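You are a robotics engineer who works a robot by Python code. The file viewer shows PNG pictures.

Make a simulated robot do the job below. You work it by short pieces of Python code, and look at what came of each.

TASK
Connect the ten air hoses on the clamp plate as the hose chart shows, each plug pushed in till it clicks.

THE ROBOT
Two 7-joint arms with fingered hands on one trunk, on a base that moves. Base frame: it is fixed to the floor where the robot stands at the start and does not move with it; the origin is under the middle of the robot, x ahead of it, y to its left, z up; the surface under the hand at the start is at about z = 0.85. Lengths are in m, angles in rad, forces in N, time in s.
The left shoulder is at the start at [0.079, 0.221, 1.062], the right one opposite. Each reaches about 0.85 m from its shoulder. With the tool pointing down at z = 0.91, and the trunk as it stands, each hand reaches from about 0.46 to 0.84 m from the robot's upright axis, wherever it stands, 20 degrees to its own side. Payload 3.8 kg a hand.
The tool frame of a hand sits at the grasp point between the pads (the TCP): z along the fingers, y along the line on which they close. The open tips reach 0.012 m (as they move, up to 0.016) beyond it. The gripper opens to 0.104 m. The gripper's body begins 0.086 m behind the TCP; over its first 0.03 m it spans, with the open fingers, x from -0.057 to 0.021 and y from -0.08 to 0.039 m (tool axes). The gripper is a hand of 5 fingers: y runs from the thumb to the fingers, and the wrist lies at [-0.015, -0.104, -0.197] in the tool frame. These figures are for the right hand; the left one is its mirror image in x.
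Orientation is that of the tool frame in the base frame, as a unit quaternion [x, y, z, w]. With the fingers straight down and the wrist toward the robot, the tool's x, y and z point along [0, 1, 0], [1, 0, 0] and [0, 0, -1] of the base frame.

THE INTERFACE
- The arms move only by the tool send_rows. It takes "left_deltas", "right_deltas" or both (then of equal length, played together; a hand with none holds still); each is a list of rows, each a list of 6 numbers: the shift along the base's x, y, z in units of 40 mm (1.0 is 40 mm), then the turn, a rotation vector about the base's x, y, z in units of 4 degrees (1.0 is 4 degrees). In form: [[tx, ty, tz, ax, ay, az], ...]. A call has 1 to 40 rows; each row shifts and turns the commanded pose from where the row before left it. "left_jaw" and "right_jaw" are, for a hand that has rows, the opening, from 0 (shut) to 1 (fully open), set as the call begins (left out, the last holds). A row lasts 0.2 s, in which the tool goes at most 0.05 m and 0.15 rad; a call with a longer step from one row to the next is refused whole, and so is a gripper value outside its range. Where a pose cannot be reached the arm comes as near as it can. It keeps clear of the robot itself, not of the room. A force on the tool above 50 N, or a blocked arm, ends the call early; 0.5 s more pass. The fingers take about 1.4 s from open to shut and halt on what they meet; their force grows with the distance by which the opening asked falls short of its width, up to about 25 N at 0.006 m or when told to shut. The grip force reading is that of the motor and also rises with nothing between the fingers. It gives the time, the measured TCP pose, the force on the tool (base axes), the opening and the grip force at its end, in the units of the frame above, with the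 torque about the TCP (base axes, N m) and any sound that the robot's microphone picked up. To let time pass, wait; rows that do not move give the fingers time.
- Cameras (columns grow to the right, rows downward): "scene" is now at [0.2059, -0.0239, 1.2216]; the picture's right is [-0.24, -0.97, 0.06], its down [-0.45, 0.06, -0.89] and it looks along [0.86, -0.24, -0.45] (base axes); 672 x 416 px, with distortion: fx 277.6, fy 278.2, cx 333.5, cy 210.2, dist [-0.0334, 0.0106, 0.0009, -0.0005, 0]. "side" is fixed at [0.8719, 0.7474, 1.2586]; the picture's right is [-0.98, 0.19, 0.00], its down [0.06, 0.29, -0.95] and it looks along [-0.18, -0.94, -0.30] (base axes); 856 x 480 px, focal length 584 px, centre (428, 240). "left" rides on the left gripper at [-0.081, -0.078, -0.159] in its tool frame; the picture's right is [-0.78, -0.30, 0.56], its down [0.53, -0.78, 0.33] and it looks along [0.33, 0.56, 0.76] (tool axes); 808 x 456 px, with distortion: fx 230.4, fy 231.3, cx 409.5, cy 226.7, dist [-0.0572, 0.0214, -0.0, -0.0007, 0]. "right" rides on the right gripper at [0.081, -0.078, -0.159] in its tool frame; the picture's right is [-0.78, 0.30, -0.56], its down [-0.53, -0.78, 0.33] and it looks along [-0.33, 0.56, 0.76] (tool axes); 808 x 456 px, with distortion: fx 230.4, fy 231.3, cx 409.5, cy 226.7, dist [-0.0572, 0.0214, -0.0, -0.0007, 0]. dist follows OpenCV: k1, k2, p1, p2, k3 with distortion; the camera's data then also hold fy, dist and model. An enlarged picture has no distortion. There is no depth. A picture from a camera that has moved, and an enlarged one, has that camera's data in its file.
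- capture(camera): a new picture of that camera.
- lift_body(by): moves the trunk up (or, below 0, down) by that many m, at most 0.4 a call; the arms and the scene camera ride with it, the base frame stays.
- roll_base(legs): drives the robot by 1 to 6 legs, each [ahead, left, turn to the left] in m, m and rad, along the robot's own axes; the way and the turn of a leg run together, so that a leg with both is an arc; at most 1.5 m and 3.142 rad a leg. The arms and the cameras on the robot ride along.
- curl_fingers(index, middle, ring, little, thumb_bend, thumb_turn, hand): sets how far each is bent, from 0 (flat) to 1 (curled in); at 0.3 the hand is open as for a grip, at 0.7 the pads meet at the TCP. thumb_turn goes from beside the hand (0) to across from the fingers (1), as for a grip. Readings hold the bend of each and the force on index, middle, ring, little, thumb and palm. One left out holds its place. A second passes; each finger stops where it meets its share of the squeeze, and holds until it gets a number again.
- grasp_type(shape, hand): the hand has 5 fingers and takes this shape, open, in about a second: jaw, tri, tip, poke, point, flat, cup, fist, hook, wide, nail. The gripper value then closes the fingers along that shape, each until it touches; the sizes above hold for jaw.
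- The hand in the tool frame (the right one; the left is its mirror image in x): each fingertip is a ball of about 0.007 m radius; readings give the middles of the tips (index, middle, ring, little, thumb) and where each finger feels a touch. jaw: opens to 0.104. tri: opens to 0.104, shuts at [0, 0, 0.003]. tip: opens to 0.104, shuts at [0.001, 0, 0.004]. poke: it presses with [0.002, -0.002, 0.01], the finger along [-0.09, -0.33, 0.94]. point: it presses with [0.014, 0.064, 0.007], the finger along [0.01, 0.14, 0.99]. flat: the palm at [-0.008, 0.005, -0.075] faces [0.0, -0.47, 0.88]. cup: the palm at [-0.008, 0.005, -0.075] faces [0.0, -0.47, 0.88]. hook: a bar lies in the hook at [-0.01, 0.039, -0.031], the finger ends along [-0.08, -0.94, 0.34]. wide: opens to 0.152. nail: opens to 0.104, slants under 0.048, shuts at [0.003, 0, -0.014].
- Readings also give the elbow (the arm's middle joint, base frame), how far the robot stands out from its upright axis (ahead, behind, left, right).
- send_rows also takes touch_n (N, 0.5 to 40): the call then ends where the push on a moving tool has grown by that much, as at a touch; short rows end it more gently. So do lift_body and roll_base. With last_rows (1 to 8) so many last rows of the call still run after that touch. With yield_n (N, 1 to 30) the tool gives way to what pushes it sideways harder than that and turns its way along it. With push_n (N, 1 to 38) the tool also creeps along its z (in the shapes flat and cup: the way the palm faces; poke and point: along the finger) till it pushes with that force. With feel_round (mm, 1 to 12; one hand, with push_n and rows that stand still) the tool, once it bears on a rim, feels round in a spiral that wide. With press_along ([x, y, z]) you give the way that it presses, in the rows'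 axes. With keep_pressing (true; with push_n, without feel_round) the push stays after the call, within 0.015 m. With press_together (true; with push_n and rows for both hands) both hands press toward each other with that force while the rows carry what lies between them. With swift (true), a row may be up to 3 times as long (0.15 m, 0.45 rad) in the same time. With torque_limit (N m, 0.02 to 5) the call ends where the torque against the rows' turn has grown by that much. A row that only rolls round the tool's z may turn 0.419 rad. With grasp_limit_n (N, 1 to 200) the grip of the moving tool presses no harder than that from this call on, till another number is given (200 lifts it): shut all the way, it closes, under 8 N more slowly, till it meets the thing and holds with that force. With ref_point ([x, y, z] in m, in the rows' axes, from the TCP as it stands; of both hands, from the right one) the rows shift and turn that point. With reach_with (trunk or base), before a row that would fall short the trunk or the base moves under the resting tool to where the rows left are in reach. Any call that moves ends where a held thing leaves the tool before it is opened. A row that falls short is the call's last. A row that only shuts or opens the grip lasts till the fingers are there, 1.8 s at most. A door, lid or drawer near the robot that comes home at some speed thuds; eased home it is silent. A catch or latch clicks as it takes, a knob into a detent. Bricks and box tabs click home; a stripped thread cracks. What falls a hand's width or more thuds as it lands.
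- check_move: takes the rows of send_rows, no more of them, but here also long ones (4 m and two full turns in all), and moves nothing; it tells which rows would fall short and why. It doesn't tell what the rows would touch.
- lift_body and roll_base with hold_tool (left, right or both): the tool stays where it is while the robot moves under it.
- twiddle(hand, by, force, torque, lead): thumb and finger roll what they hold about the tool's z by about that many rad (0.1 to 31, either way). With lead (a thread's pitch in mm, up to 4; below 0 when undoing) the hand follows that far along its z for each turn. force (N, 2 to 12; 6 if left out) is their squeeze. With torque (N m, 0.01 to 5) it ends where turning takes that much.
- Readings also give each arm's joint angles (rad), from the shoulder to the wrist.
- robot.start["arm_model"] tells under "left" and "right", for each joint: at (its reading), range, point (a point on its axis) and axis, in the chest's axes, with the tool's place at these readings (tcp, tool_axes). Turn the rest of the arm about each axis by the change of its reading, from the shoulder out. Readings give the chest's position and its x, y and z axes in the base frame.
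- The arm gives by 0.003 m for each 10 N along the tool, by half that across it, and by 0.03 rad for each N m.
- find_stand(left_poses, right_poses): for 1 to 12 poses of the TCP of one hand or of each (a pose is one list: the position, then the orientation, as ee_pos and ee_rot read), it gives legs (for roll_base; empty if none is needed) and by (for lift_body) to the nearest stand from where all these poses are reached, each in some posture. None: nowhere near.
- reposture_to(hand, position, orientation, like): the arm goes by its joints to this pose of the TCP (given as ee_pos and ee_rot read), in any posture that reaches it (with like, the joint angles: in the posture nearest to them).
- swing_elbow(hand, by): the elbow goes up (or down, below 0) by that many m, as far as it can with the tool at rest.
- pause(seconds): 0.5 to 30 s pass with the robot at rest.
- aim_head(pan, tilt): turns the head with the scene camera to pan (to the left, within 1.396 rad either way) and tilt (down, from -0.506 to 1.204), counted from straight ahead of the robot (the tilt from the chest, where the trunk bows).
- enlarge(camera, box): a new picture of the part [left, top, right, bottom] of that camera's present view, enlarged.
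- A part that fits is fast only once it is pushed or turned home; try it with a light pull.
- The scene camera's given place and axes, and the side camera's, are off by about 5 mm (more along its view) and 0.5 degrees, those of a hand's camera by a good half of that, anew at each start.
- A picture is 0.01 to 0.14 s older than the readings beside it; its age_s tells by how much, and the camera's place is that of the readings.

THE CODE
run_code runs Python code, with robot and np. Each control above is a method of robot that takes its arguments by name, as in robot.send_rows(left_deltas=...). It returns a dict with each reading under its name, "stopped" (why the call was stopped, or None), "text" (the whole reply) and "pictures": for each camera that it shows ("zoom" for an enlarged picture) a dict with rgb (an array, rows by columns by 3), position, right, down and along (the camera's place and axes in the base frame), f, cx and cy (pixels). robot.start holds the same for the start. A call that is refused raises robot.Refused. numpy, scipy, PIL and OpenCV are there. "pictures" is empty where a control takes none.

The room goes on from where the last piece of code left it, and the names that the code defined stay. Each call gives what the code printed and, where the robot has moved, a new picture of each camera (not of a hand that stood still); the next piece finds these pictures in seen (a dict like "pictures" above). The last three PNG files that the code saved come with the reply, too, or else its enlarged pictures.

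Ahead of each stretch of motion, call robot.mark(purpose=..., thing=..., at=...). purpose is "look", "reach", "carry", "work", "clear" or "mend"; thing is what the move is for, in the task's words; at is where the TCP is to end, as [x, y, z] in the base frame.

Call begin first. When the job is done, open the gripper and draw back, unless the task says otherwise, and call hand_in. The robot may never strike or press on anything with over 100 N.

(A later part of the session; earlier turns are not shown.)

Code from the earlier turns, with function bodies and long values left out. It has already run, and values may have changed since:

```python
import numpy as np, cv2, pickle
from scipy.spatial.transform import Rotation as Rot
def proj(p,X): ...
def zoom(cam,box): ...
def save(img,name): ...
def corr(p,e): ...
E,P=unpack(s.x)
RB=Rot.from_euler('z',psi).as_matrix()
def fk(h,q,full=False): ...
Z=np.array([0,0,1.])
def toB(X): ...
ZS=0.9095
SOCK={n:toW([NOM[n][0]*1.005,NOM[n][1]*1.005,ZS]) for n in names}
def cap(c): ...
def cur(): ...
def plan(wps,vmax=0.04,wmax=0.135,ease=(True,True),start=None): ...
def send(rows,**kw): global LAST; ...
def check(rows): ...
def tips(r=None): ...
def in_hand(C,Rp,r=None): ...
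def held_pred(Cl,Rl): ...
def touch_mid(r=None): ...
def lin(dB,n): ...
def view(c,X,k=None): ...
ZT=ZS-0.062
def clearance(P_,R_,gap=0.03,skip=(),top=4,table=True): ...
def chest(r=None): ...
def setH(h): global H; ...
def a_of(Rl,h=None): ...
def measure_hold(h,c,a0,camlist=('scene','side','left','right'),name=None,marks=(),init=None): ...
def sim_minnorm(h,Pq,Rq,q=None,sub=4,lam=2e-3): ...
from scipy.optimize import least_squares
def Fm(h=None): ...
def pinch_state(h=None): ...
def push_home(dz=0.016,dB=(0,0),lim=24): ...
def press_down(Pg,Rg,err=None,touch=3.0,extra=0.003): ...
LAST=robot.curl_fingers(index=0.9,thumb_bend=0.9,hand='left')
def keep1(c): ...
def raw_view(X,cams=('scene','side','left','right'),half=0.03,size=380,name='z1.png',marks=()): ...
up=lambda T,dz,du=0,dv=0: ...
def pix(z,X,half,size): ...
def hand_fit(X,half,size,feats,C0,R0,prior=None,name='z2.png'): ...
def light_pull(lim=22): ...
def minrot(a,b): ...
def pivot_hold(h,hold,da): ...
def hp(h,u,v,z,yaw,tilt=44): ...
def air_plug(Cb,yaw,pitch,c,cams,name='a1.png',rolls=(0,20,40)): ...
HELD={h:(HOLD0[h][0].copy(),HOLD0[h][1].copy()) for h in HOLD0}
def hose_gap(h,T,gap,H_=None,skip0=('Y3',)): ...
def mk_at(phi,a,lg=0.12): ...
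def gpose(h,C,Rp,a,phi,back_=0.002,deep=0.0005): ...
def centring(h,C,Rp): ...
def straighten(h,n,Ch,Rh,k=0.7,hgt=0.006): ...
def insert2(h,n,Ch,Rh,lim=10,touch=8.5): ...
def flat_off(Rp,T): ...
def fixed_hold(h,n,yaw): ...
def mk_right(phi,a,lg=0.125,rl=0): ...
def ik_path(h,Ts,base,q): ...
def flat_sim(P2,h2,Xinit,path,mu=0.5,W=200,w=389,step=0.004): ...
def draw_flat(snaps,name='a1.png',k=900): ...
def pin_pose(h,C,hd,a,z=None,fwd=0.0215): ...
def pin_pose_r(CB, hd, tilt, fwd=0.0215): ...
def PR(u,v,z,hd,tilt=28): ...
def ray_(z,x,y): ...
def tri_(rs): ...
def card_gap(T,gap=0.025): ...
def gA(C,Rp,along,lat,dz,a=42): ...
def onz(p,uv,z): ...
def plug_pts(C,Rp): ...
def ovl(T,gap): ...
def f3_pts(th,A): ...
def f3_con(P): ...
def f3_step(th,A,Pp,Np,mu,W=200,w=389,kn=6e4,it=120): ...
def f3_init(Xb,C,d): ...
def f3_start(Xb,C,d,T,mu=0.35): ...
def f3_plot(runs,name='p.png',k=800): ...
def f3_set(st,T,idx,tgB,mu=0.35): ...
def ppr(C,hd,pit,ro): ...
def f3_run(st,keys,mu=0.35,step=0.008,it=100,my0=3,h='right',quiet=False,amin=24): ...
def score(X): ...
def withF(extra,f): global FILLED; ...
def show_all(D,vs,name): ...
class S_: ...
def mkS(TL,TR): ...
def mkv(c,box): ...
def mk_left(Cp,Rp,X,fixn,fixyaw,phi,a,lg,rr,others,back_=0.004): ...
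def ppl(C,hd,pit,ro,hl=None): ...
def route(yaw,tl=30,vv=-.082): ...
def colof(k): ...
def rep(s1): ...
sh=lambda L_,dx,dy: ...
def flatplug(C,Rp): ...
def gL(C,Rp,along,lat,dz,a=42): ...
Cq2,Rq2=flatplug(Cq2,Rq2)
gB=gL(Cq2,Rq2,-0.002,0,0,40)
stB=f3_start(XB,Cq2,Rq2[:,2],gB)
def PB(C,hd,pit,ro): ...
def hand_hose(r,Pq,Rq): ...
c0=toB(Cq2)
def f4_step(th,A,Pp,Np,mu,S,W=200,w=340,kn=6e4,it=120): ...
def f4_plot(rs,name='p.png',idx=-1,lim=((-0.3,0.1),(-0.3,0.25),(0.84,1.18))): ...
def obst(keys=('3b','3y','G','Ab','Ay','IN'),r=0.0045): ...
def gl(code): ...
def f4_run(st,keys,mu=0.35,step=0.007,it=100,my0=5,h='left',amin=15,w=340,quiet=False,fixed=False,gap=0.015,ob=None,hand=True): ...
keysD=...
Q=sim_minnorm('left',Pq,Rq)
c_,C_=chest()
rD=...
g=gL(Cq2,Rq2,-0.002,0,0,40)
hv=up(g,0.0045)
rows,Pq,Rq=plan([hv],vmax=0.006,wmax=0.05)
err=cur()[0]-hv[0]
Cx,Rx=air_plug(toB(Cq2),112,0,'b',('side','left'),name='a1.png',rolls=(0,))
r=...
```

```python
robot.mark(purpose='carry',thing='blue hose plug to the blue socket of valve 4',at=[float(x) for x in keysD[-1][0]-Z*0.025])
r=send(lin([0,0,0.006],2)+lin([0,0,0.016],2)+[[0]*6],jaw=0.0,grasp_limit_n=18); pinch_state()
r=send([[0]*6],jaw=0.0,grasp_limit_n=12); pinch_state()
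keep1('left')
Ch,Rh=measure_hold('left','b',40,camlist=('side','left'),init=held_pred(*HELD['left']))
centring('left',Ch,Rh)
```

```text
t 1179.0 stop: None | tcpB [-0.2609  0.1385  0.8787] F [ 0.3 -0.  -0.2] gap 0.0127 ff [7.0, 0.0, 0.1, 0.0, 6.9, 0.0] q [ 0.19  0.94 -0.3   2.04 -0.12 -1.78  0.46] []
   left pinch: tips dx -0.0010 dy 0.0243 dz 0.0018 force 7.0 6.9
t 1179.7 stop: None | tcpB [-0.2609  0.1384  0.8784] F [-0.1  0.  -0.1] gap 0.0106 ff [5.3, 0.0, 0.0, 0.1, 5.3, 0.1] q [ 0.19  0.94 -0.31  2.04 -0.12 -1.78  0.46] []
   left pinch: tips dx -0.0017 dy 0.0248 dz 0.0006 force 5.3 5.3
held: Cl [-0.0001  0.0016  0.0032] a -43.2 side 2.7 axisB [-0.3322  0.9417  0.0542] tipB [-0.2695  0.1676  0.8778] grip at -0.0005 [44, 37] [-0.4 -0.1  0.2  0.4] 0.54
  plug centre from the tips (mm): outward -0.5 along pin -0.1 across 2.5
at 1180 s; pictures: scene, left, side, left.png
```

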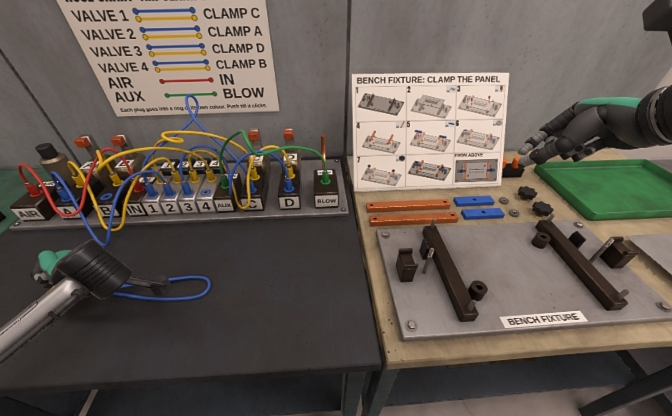

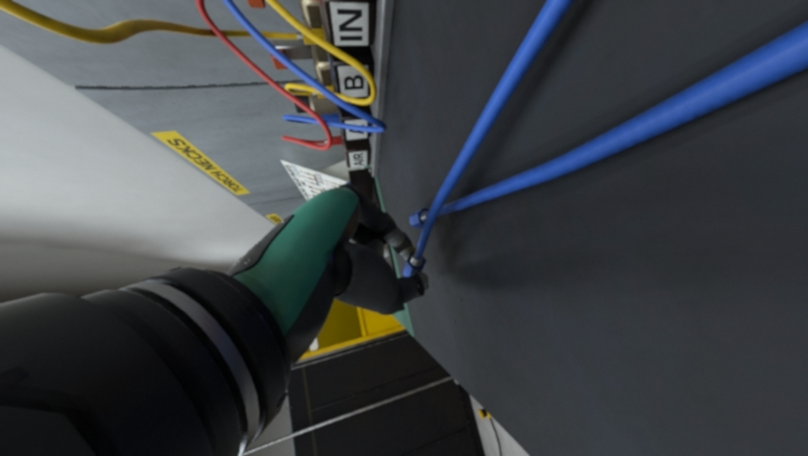

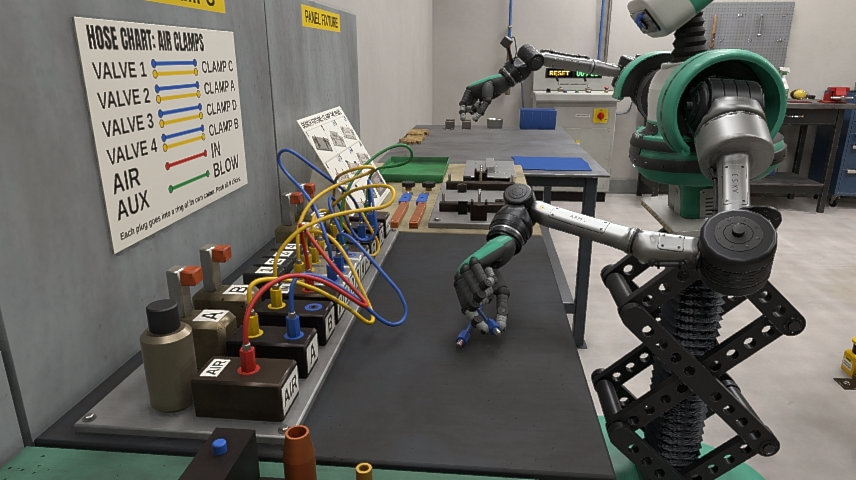

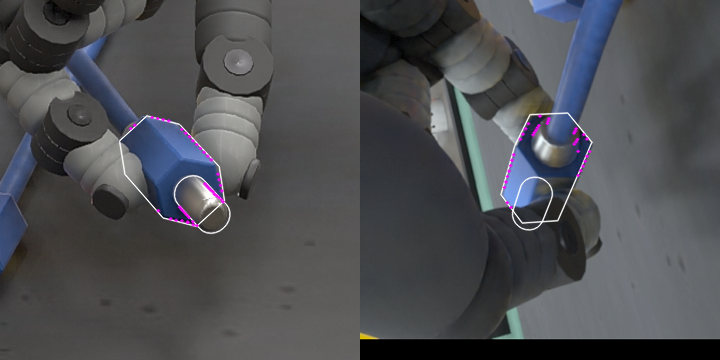

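```python
keysD[-1]=hp('left',-0.004,-0.063,ZS+0.042,-110,28)
rows,Pq,Rq=plan([PB([-.255,.137,.895],109,4,8)]+keysD[1:],vmax=0.022,wmax=0.11)
c=robot.check_move(left_deltas=rows); print(len(rows),c['text'][:60])
if 'every row' in c['text']:
    r=send(rows+[[0]*6],jaw=0.0,grasp_limit_n=12); pinch_state()
    keep1('left'); keep1('right')
    raw_view(SOCK['4b']+Z*0.025,cams=('side','left','right','scene'),half=0.035,size=400,marks=[SOCK['4b']])
```

```text
31 every row is in reach
left fingertips at the last pose, as n
t 1186.6 stop: None | tcpB [-0.0057 -0.0653  0.9536] F [ 0.3 -1.  -0.2] gap 0.0065 ff [5.4, 0.0, 0.0, 0.1, 5.5, 0.0] q [ 1.1  -0.02 -0.27  0.95 -0.61 -1.85  2.07] []
   left pinch: tips dx -0.0015 dy 0.0247 dz 0.0012 force 5.4 5.5
at 1187 s; pictures: scene, left, side, z1.png
```

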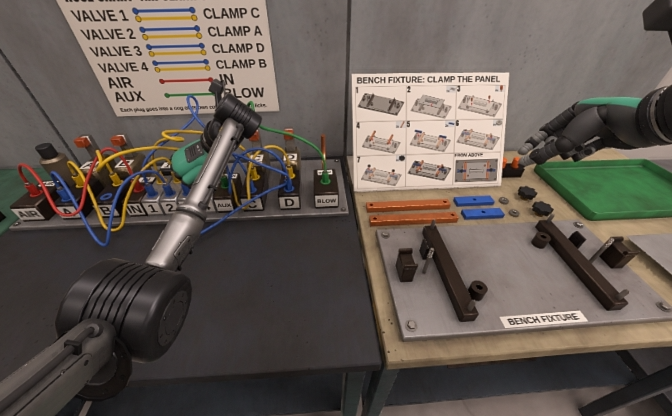

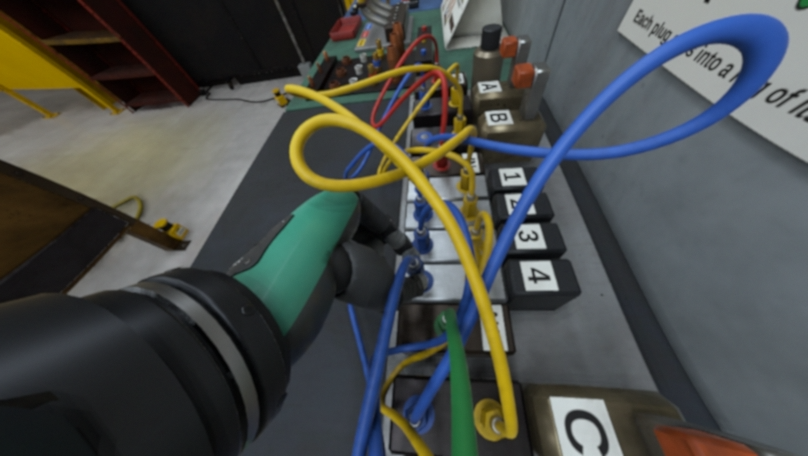

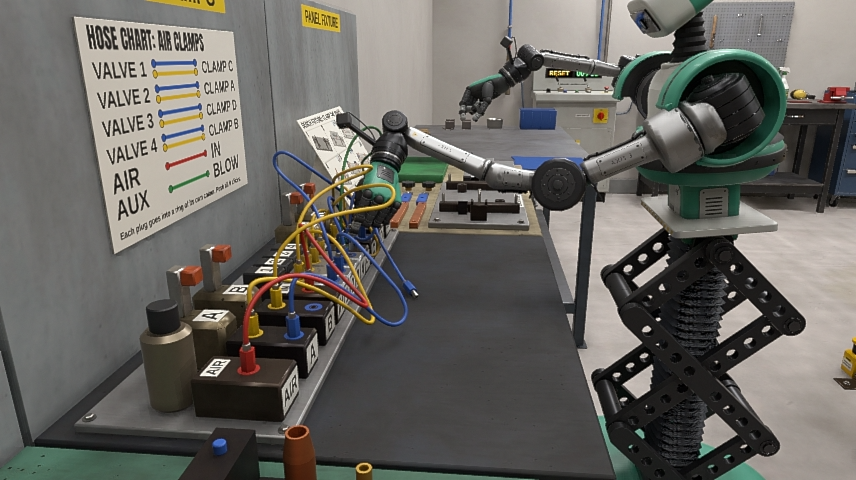

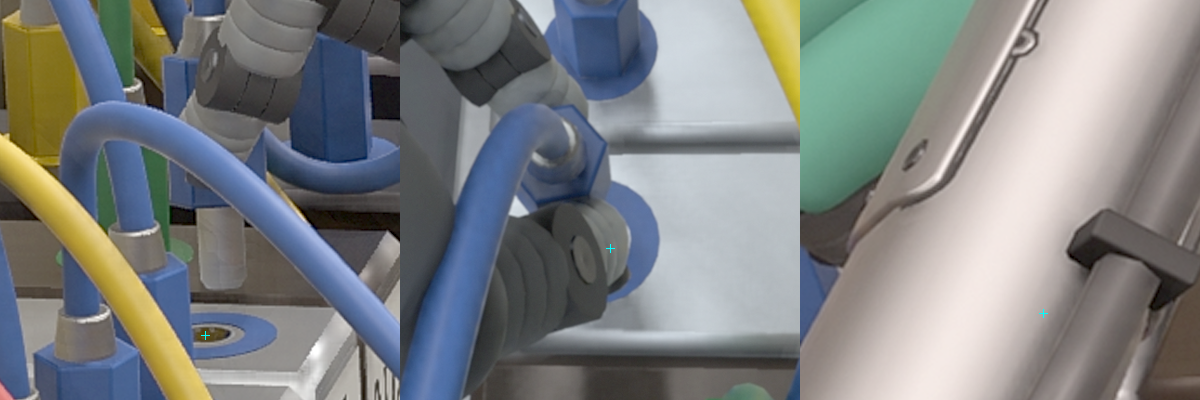

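```python
Xv=SOCK['4b']+Z*0.025
raw_view(Xv,cams=('side','left'),half=0.04,size=700,marks=[SOCK['4b'],SOCK['3b'],SOCK['3b']+Z*0.026,SOCK['AUX']]+list(tips()))
print(toB(tips()).round(4), toB(tips().mean(0)).round(4), toB(cur()[0]+cur()[1]@touch_mid()).round(4))
d=cap('right')['rgb']; save(d,'s3.png')
```

```text
[[-0.0067 -0.0539  0.9499]
 [-0.     -0.0778  0.9502]] [-0.0033 -0.0658  0.95  ] [-0.0035 -0.0652  0.9499]
at 1187 s; pictures: z1.png, s3.png
```

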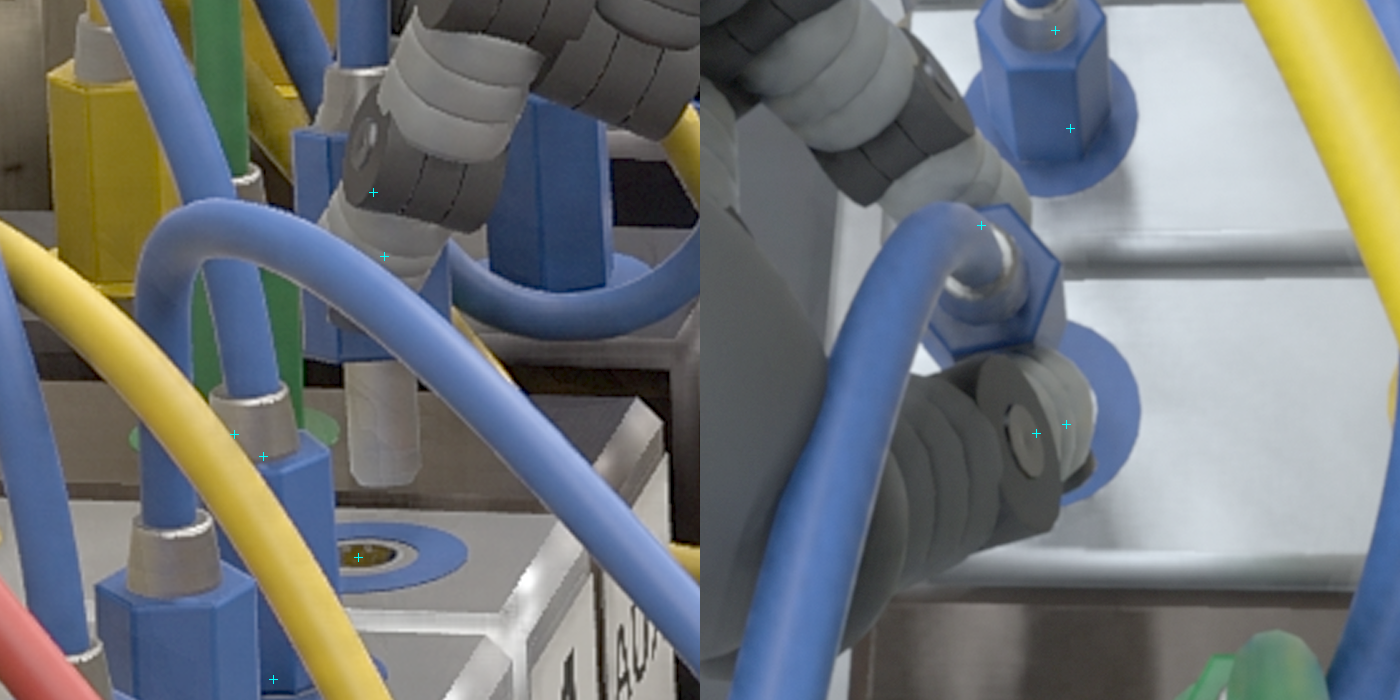

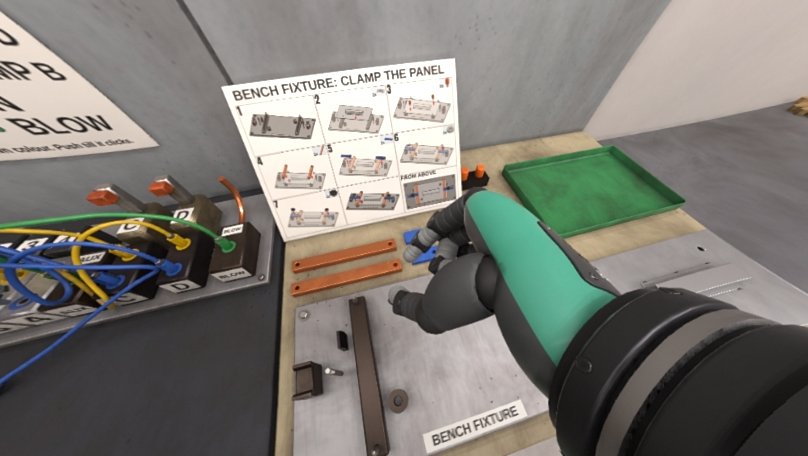

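```python
C0h,R0h=held_pred(*pivot_hold('left',HELD['left'],-14))
feats={'side':dict(v=[(295,131)],b=[(300,356)],col=(358,70),tip=(385,482)),
       'left':dict(v=sh([(1008,207),(1062,263),(1037,336),(955,358)],18.5,13))}
gm=cur()[0]+cur()[1]@touch_mid()
Ch,Rh=hand_fit(Xv,0.04,700,feats,C0h,R0h,prior=lambda C,R_:(((gm-C)@R_)[:2])/0.003)
print('tip off',((Ch+Rh[:,2]*0.028-SOCK['4b'])@RB).round(4),'centre',toB(Ch).round(4),'a',a_of(in_hand(Ch,Rh)[1],'left'),in_hand(Ch,Rh)[0].round(4))
z=mkv('right',[0,245,100,325]); im=np.ascontiguousarray(z['rgb'].copy())
for m in [SOCK['4b'],Ch+Rh[:,2]*0.028,SOCK['AUX']]:
    q=proj(z,m)[0]; cv2.drawMarker(im,(int(q[0]),int(q[1])),(0,255,255),cv2.MARKER_CROSS,10,1)
save(im,'s3.png')
```

```text
cost 7.0 n 18 axisB [-0.01   0.066 -0.998] tip sd [0.0005 0.0017 0.0003]
tip off [-0.0031 -0.0009  0.0091] centre [-0.0028 -0.0657  0.9478] a 27.15805389608907 [ 0.0004 -0.0014  0.0064]
at 1187 s; pictures: z2.png, s3.png
```

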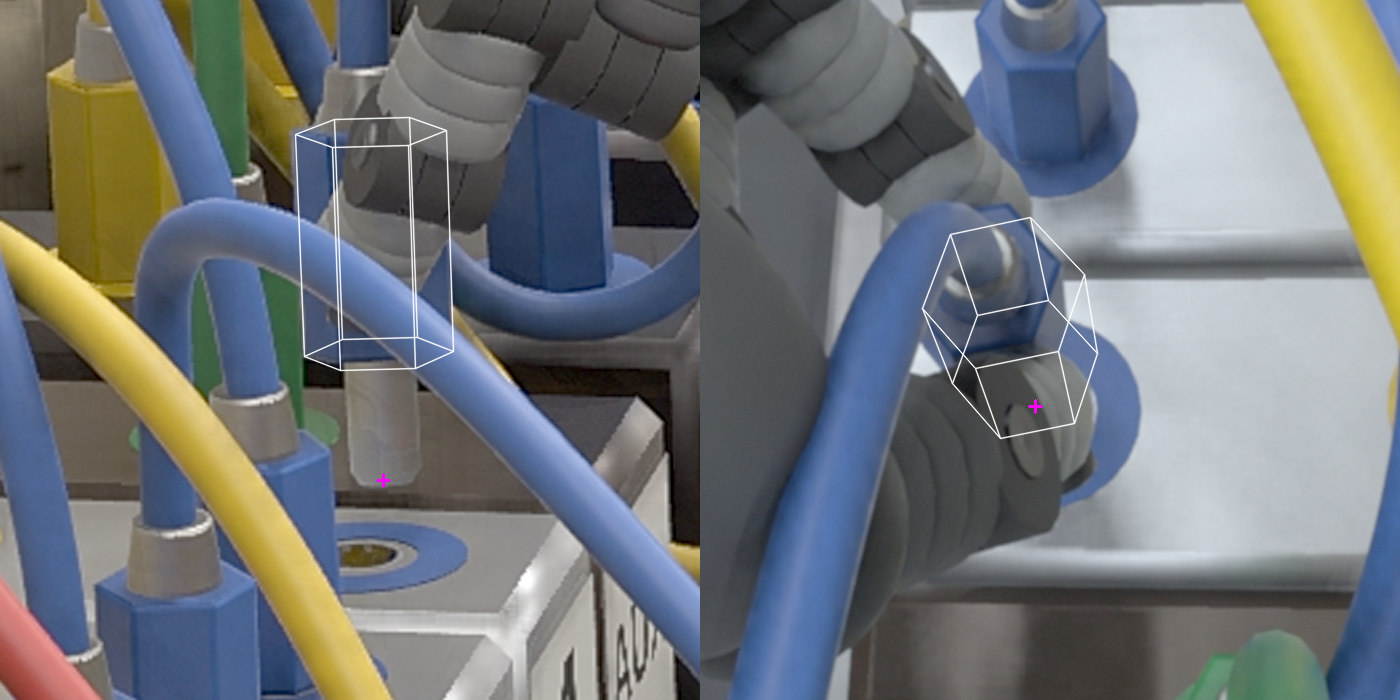

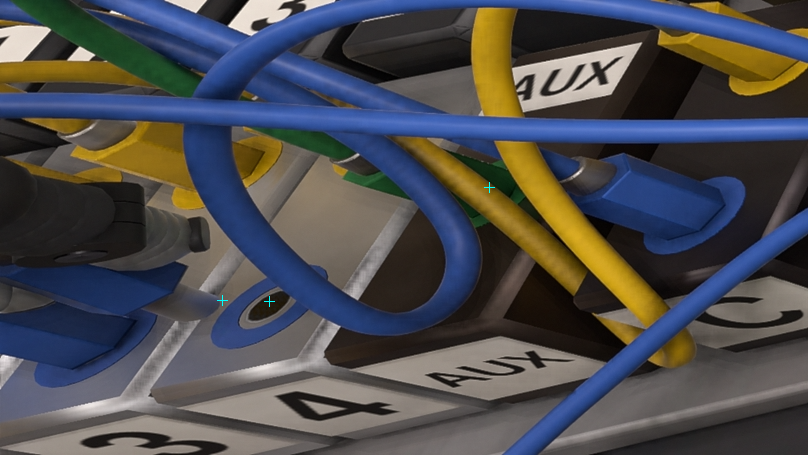

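```python
tip=Ch+Rh[:,2]*0.028
for ax in range(3):
    print(ax,(proj(z,tip+RB[:,ax]*0.001)[0]-proj(z,tip)[0]).round(1))
z2=mkv('right',[8,285,44,313]); im=np.ascontiguousarray(z2['rgb'].copy())
ang=np.radians(np.arange(0,360,15)); circ=np.c_[np.cos(ang),np.sin(ang),0*ang]
def drw(P,col): cv2.polylines(im,[proj(z2,P).astype(np.int32)],True,col,1,cv2.LINE_AA)
drw(SOCK['4b']+circ*0.012,(0,255,255)); drw(SOCK['4b']+circ*0.004,(0,255,255))
drw(tip+circ@Rh.T*0.003,(255,0,255)); drw(tip-Rh[:,2]*0.015+circ@Rh.T*0.004,(255,0,255))
a6=np.radians(np.arange(6)*60); drw(tip-Rh[:,2]*0.015+np.c_[np.cos(a6),np.sin(a6),0*a6]@Rh.T*0.0085,(255,255,255))
save(im,'s3.png')
print([(proj(z2,tip+RB[:,ax]*0.001)[0]-proj(z2,tip)[0]).round(1) for ax in range(3)])
```

```text
0 [ 2.4 -3.3]
1 [-4.2  0.9]
2 [-4.8 -1.1]
[array([ 6.6, -9.1]), array([-11.4,   2.4]), array([-13.1,  -3.1])]
at 1187 s; pictures: s3.png
```

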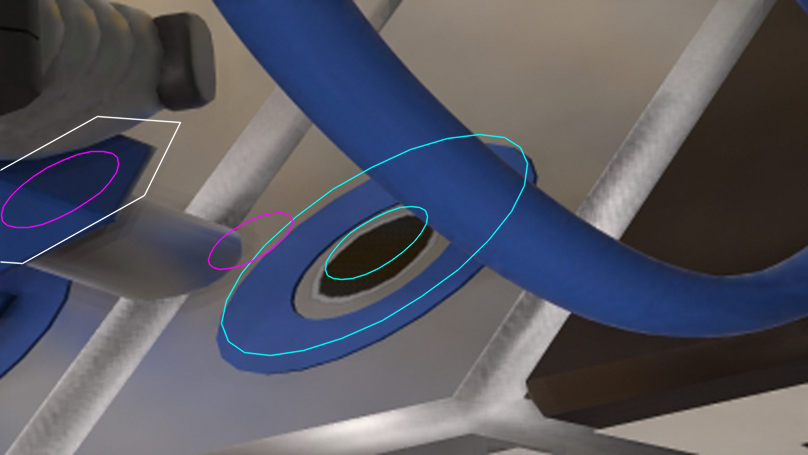

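```python
zs_={k:view(k,Xv) for k in ('side','left')}; px_={k:pix(zs_[k],Xv,0.04,700) for k in zs_}
V6=np.c_[np.cos(a6),np.sin(a6),0*a6]*0.0085
C00,R00=Ch.copy(),Rh.copy()
def mdl(p): return C00+p[:3],Rot.from_rotvec(p[3:]).as_matrix()@R00
def near(A,q): e=A-np.array(q,float); return e[np.linalg.norm(e,axis=1).argmin()]
def ff(p):
    C,R_=mdl(p); Vt=C-R_[:,2]*0.013+V6@R_.T; Vb=Vt+R_[:,2]*0.026; tp=C+R_[:,2]*0.028; r=[]
    r+=list(near(px_['side'](Vt),(295,131))/4)+list(near(px_['side'](Vb),(300,356))/4)+list((px_['side'](tp)[0]-[385,480])/3)+list((px_['side'](C-R_[:,2]*0.0205)[0]-[358,70])/5)
    for q in sh([(1008-700,207),(1062-700,263),(1037-700,336),(955-700,358)],18.5,13): r+=list(near(px_['left'](Vt),q)/5)
    r+=list(near(proj(z2,Vb),(153,146-15))/7)+list((proj(z2,tp)[0]-[198,265-15])/8)
    return np.array(r)
s_=least_squares(ff,np.zeros(6),x_scale=[.001]*3+[.05]*3); Ch,Rh=mdl(s_.x)
print(s_.cost,s_.fun.round(1)); print('axis',(Rh[:,2]@RB).round(3),'tip off',((Ch+Rh[:,2]*0.028-SOCK['4b'])@RB).round(4),'centre',toB(Ch).round(4),'a',a_of(in_hand(Ch,Rh)[1],'left'),in_hand(Ch,Rh)[0].round(4))
for k in (0.5,0.8):
    Ts=straighten('left','4b',Ch,Rh,k=k,hgt=0.004); print(k,clearance(Ts[0]-Z*0.019,Ts[1],0.015,top=3)); check(plan([Ts],vmax=0.006,wmax=0.05)[0])
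```

```text
6.274052462124424 [ 0.1 -0.2  1.1 -0.1 -0.3  0.8  2.1 -1.5  0.7 -1.1  0.9 -0.4  0.6  0.7  0.4 -0.3  0.1  0.1  0.4  0.3]
axis [-0.03  0.14 -0.99] tip off [-0.0038  0.0021  0.0099] centre [-0.003  -0.0648  0.9484] a 26.77485593287738 [ 0.0001 -0.0005  0.0059]
0.5 [(0.0062, 'valves', 'idxT'), (0.0069, 'plug3b', 'idx1'), (0.0097, 'plugAUX', 'th1')]
4 rows: every row is in reach
left fingertips at the last pose, as now bent (base frame): [[0.823, -0.268, 0.945], [0.786, -0.281, 0.998], [0.769, -0.283, 0.996], [0.756, -0.286, 0.995], [0.822, -0.293, 0.948]]
0.8 [(0.0055, 'plug3b', 'idx1'), (0.0056, 'valves', 'idxT'), (0.0113, 'plugAUX', 'th1')]
5 rows: every row is in reach
left fingertips at the last pose, as now bent (base frame): [[0.823, -0.267, 0.945], [0.786, -0.277, 0.998], [0.769, -0.28, 0.996], [0.756, -0.283, 0.996], [0.822, -0.292, 0.948]]
at 1187 s; pictures: scene, side, 7117_zoom.png, 7119_zoom.png
```

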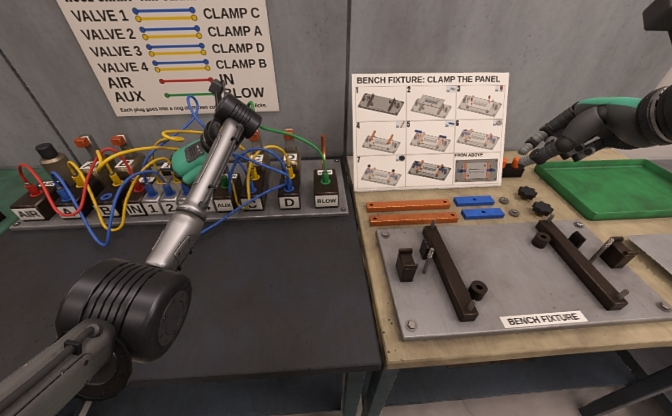

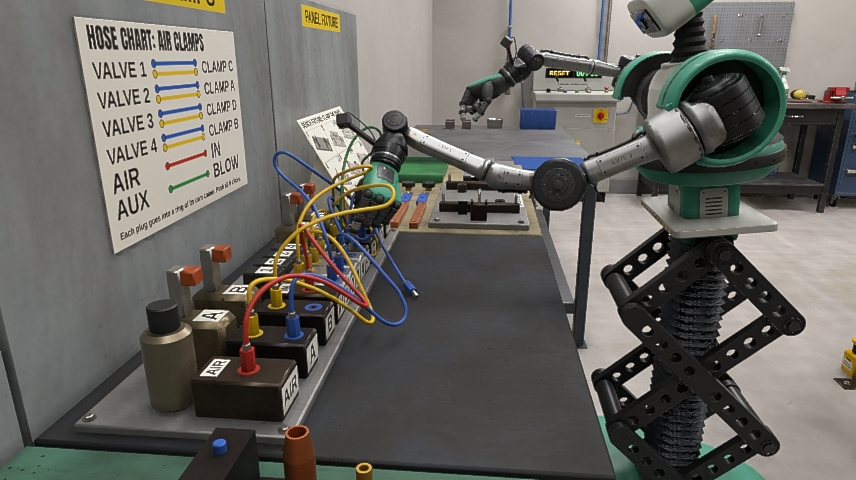

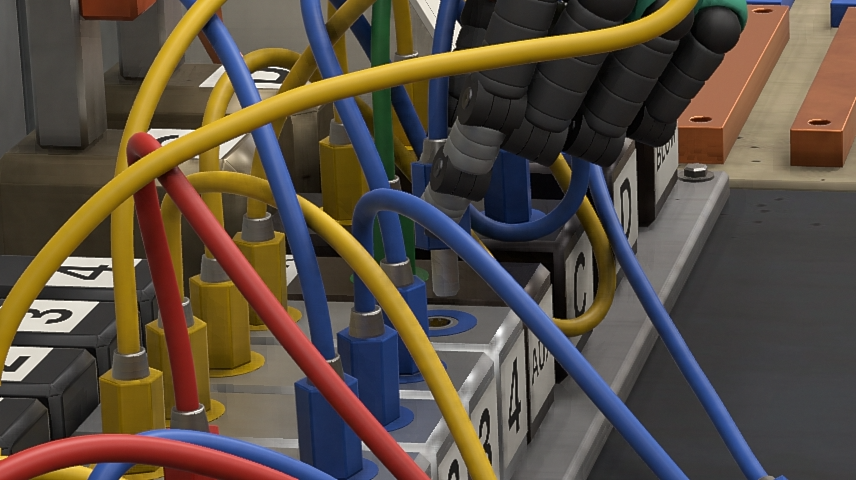

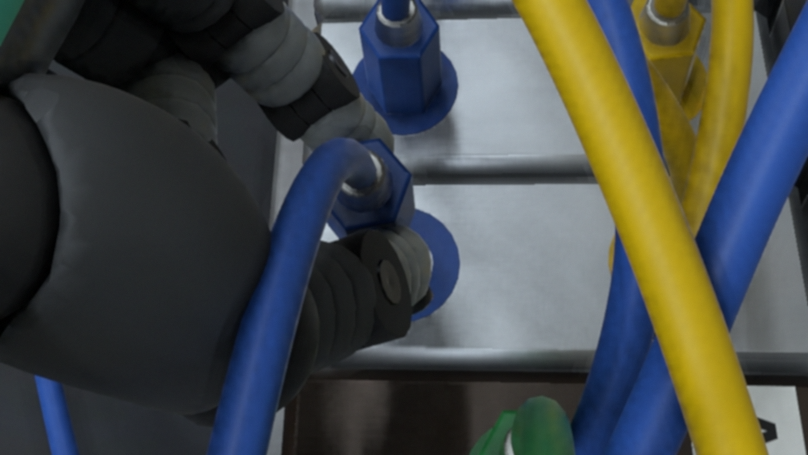

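```python
HELD['left']=in_hand(Ch,Rh)
Ts=straighten('left','4b',Ch,Rh,k=0.7,hgt=0.0035)
rows,Pq,Rq=plan([Ts],vmax=0.005,wmax=0.04)
r=send(rows+[[0]*6],jaw=0.0,grasp_limit_n=12,touch_n=4); pinch_state()
print('err',((cur()[0]-Ts[0])@RB).round(4))
keep1('left'); keep1('right')
Cp_,Rp_=held_pred(*HELD['left']); tip=Cp_+Rp_[:,2]*0.028
print('pred tip',((tip-SOCK['4b'])@RB).round(4))
def ring_view(n,C,R_,boxes,name='s3.png'):
    tiles=[]; tp=C+R_[:,2]*0.028; out={}
    for k,box in boxes.items():
        z2=mkv(k,box); im=np.ascontiguousarray(z2['rgb'].copy()); out[k]=z2
        d_=lambda P,col: cv2.polylines(im,[proj(z2,P).astype(np.int32)],True,col,1,cv2.LINE_AA)
        d_(SOCK[n]+circ*0.012,(0,255,255)); d_(SOCK[n]+circ*0.004,(0,255,255)); d_(tp+circ@R_.T*0.003,(255,0,255))
        d_(tp-R_[:,2]*0.015+V6@R_.T,(255,255,255)); d_(tp-R_[:,2]*0.041+V6@R_.T,(255,255,255)); tiles.append(im)
    W_=max(t.shape[1] for t in tiles); save(np.vstack([np.pad(t,((0,0),(0,W_-t.shape[1]),(0,0))) for t in tiles]),name); return out
q=proj(corr(cap('side'),E['side']),SOCK['4b']+Z*0.018)[0]
zz=ring_view('4b',Cp_,Rp_,{'right':[8,285,44,313],'side':[q[0]-40,q[1]-22,q[0]+40,q[1]+22]})
```

```text
t 1188.2 stop: None | tcpB [-0.0027 -0.0636  0.9483] F [-0.4 -0.5 -0.4] gap 0.0065 ff [6.0, 0.1, 0.0, 0.1, 5.9, 0.0] q [ 1.09 -0.02 -0.21  0.99 -0.55 -1.82  2.07] []
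   left pinch: tips dx -0.0028 dy 0.0234 dz 0.0003 force 6.0 5.9
err [-0.0001  0.0005  0.0008]
pred tip [0.0001 0.0006 0.0044]
at 1188 s; pictures: scene, left, side, s3.png
```

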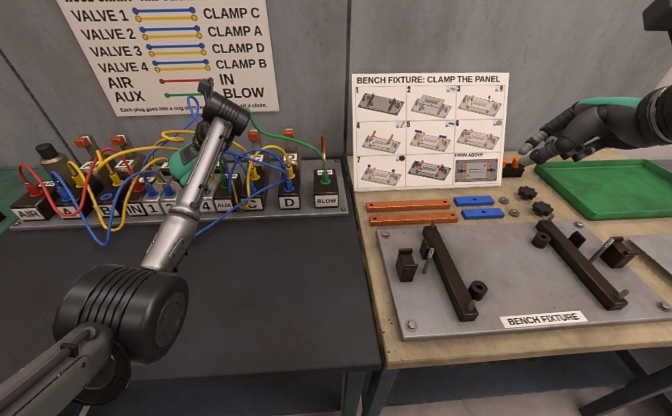

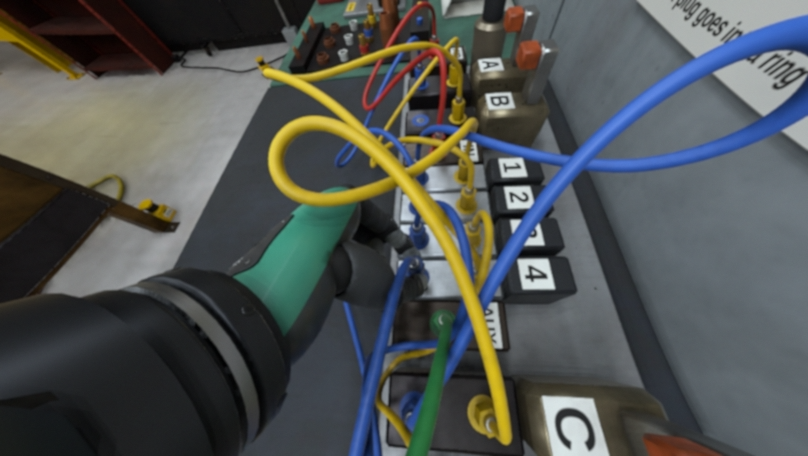

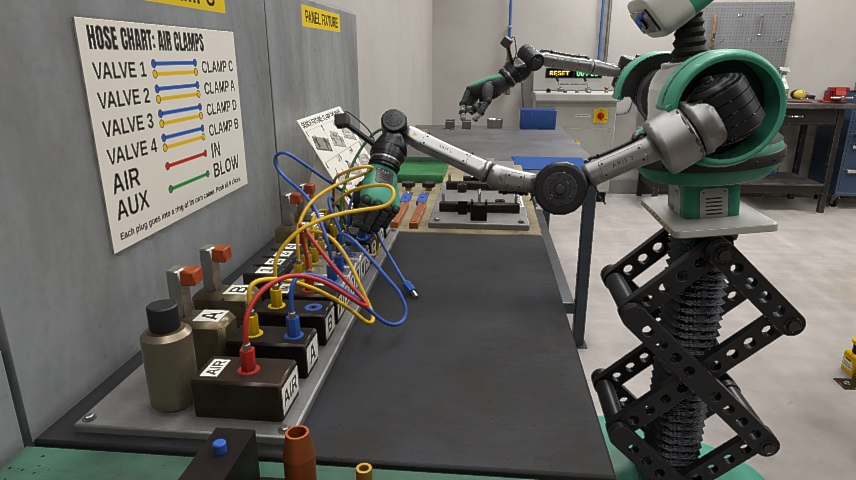

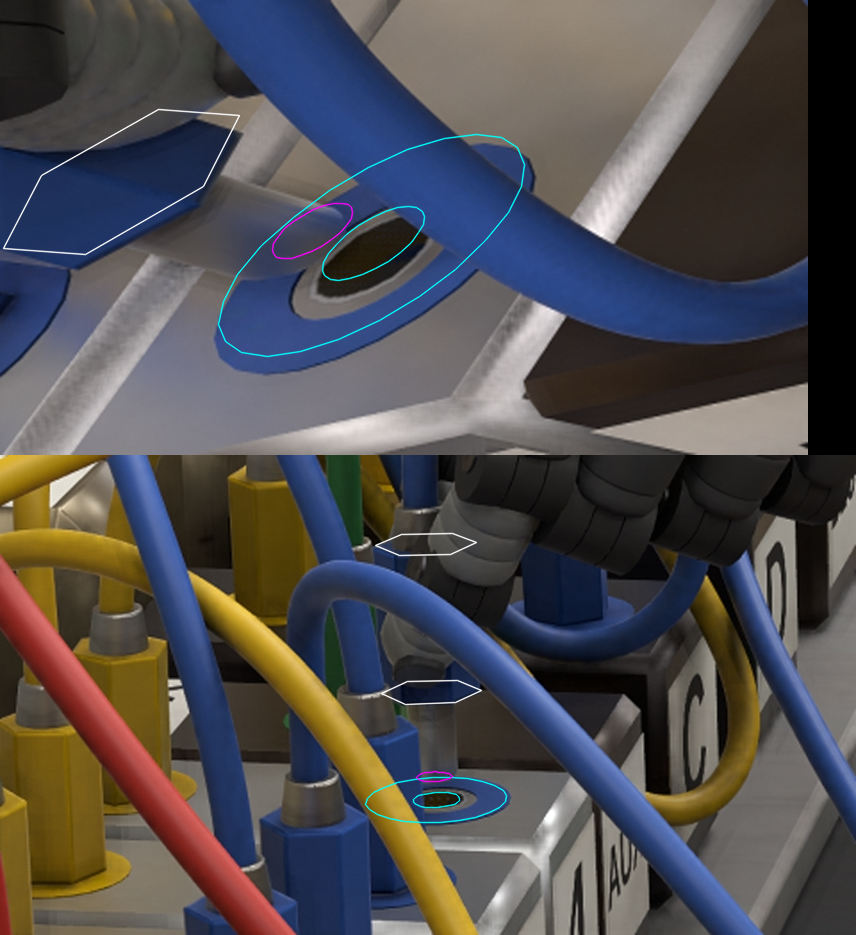

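```python
robot.mark(purpose='work',thing='push the blue plug into valve 4 till it clicks',at=[float(x) for x in cur()[0]-Z*0.0195])
Ch,Rh=Cp_+RB@[0.0005,0.0004,0],Rp_
insert2('left','4b',Ch,Rh,lim=11.5)
keep1('left'); keep1('right')
Cp_,Rp_=held_pred(*HELD['left']); print('pred tip',((Cp_+Rp_[:,2]*0.028-SOCK['4b'])@RB).round(4))
zz=ring_view('4b',Cp_,Rp_,{'right':[8,285,44,313],'side':[q[0]-40,q[1]-22,q[0]+40,q[1]+22]})
```

```text
t 1189.0 stop: None | tcpB [-0.0025 -0.0653  0.9478] F [ 0.2 -0.2 -0.7] gap 0.0065 ff [5.9, 0.0, 0.1, 0.0, 5.9, 0.0] q [ 1.08 -0.02 -0.21  0.99 -0.56 -1.83  2.08] []
  mouth off [ 0.0007 -0.0007  0.0039]
hand tilt 27.4 -> 27.4 [(0.0093, 'plug3b', 'idx1'), (0.0082, 'plug3b', 'idx1'), (0.0069, 'plug3b', 'idx1'), (0.0061, 'plug3b', 'idx1')] seated [(0.0049, 'valves', 'idxT')]
t 1191.6 stop: None | tcpB [-0.0052 -0.0629  0.9359] F [ 0.4 -0.8  2.8] gap 0.0063 ff [11.8, 0.1, 0.0, 0.1, 12.8, 0.0] q [ 1.06 -0.02 -0.2   1.   -0.56 -1.8   2.09] []
   left pinch: tips dx -0.0004 dy 0.0230 dz 0.0012 force 11.8 12.8
  short of plan by [-0.0018  0.0003  0.0019]
pred tip [-0.0018  0.0017 -0.008 ]
at 1192 s; pictures: scene, left, side, s3.png
```

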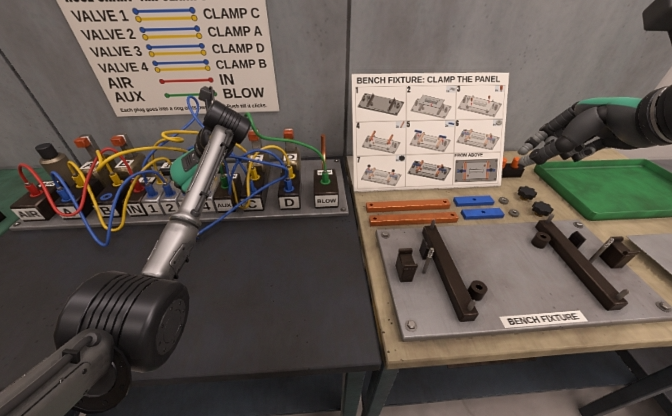

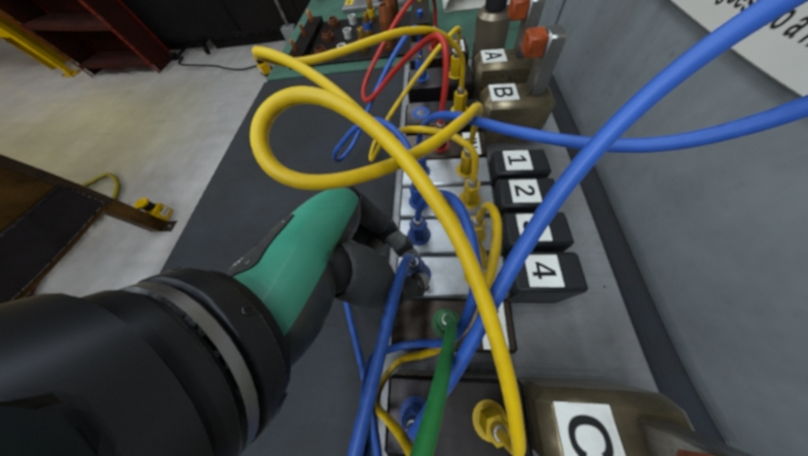

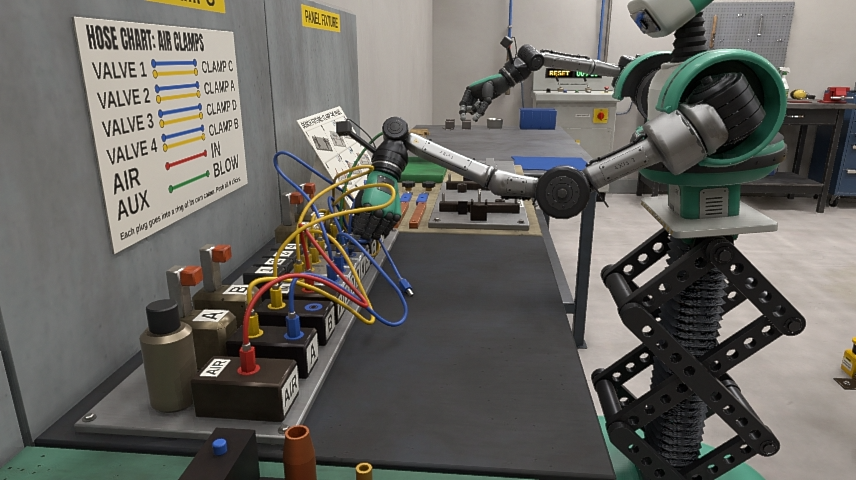

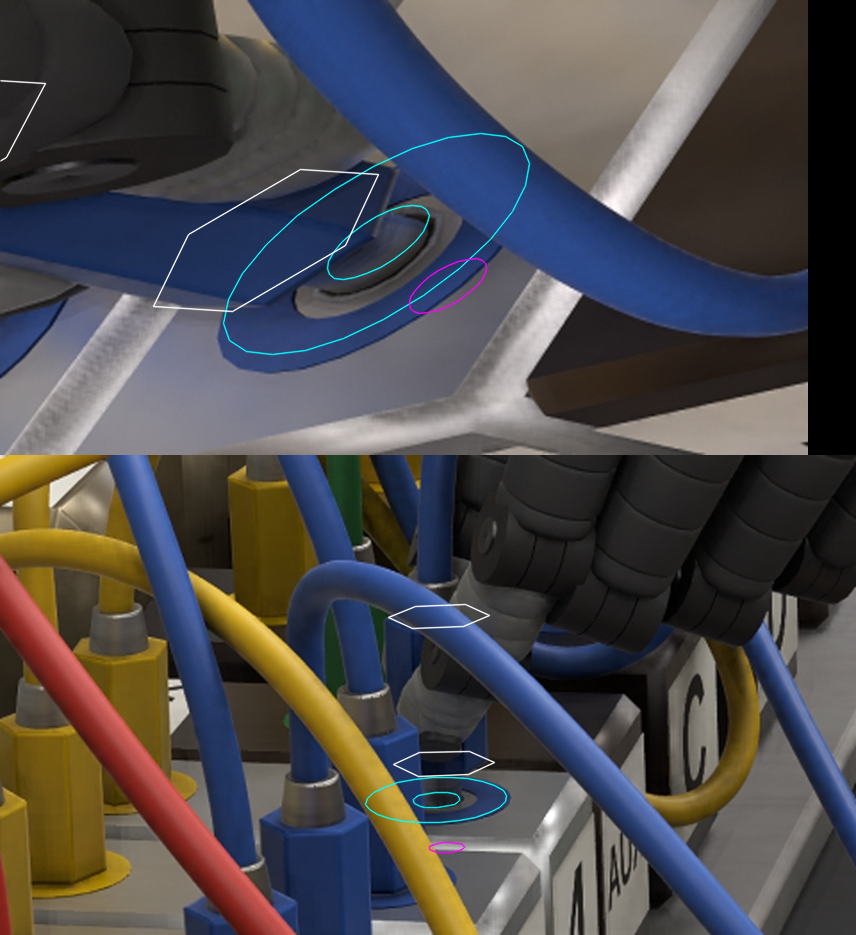

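```python
ok=push_home(dz=0.016,dB=(0.0008,-0.0005),lim=21); print(ok, [l for l in LAST['text'].split('\n') if 'heard' in l])
keep1('left'); keep1('right')
Cs_=SOCK['4b']+Z*0.013; Rs_=minrot(Rp_[:,2],-Z)@Rp_
zz=ring_view('4b',Cs_,Rs_,{'right':[8,285,44,313],'side':[q[0]-40,q[1]-22,q[0]+40,q[1]+22]})
```

```text
t 1193.6 stop: None | tcpB [-0.0037 -0.063   0.9266] F [-2.7 -0.2 15.4] gap 0.0059 ff [24.4, 0.1, 0.1, 0.1, 24.3, 0.1] q [ 1.05 -0.02 -0.2   0.97 -0.56 -1.78  2.11] ['heard: snap']
   left pinch: tips dx -0.0016 dy 0.0209 dz 0.0010 force 24.4 24.3
True ['heard: snap']
at 1194 s; pictures: scene, left, side, s3.png
```

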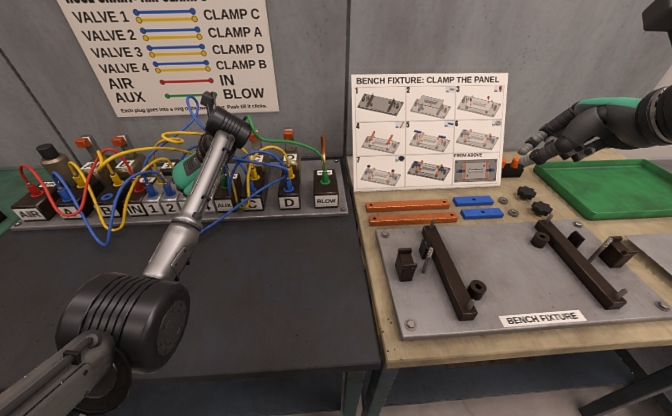

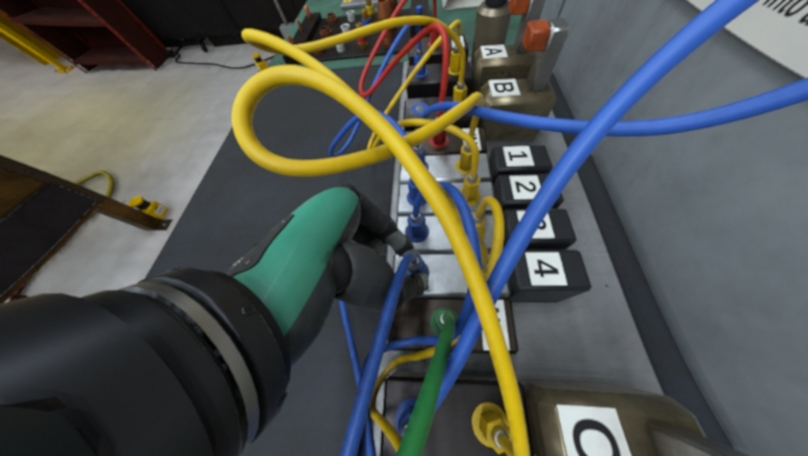

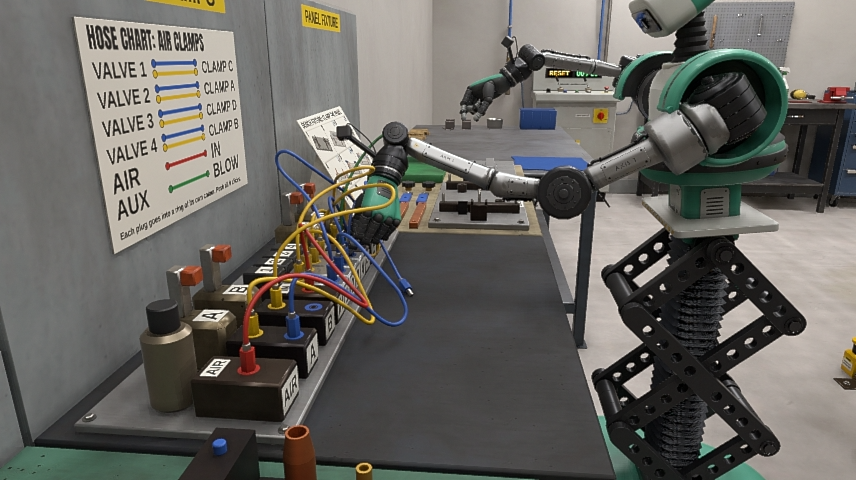

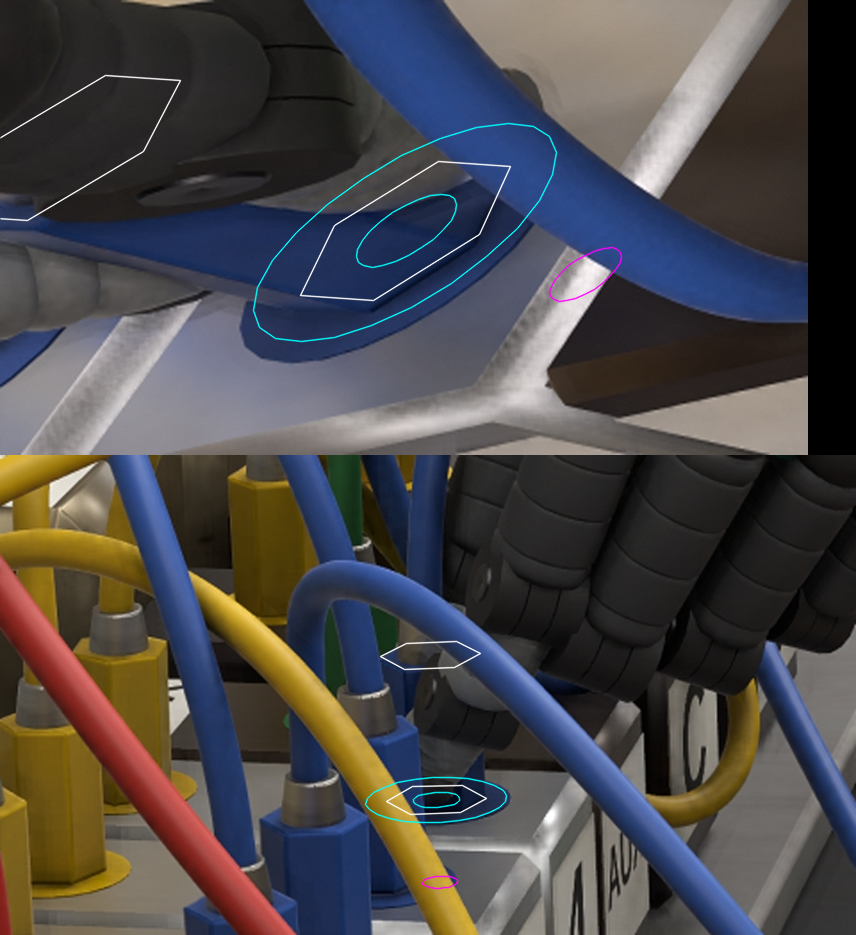

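```python
ok=light_pull(); print(ok)
keep1('left'); keep1('right')
zz=ring_view('4b',Cs_,Rs_,{'right':[8,285,44,313],'side':[q[0]-40,q[1]-22,q[0]+40,q[1]+22]})
save(zoom('scene',[150,70,350,250])['rgb'],'s1.png'); save(zoom('side',[300,100,460,240])['rgb'],'s2.png')
```

```text
t 1195.3 stop: None | tcpB [-0.003  -0.0625  0.9301] F [ 0.5 -1.1 -6.3] gap 0.0042 ff [19.1, 0.1, 0.0, 0.0, 20.7, 0.0] q [ 1.06 -0.02 -0.2   0.99 -0.56 -1.8   2.09] []
  pull [ 0.5 -1.1 -6.3]
True
at 1195 s; pictures: scene, right, side, s3.png, s1.png, s2.png
```

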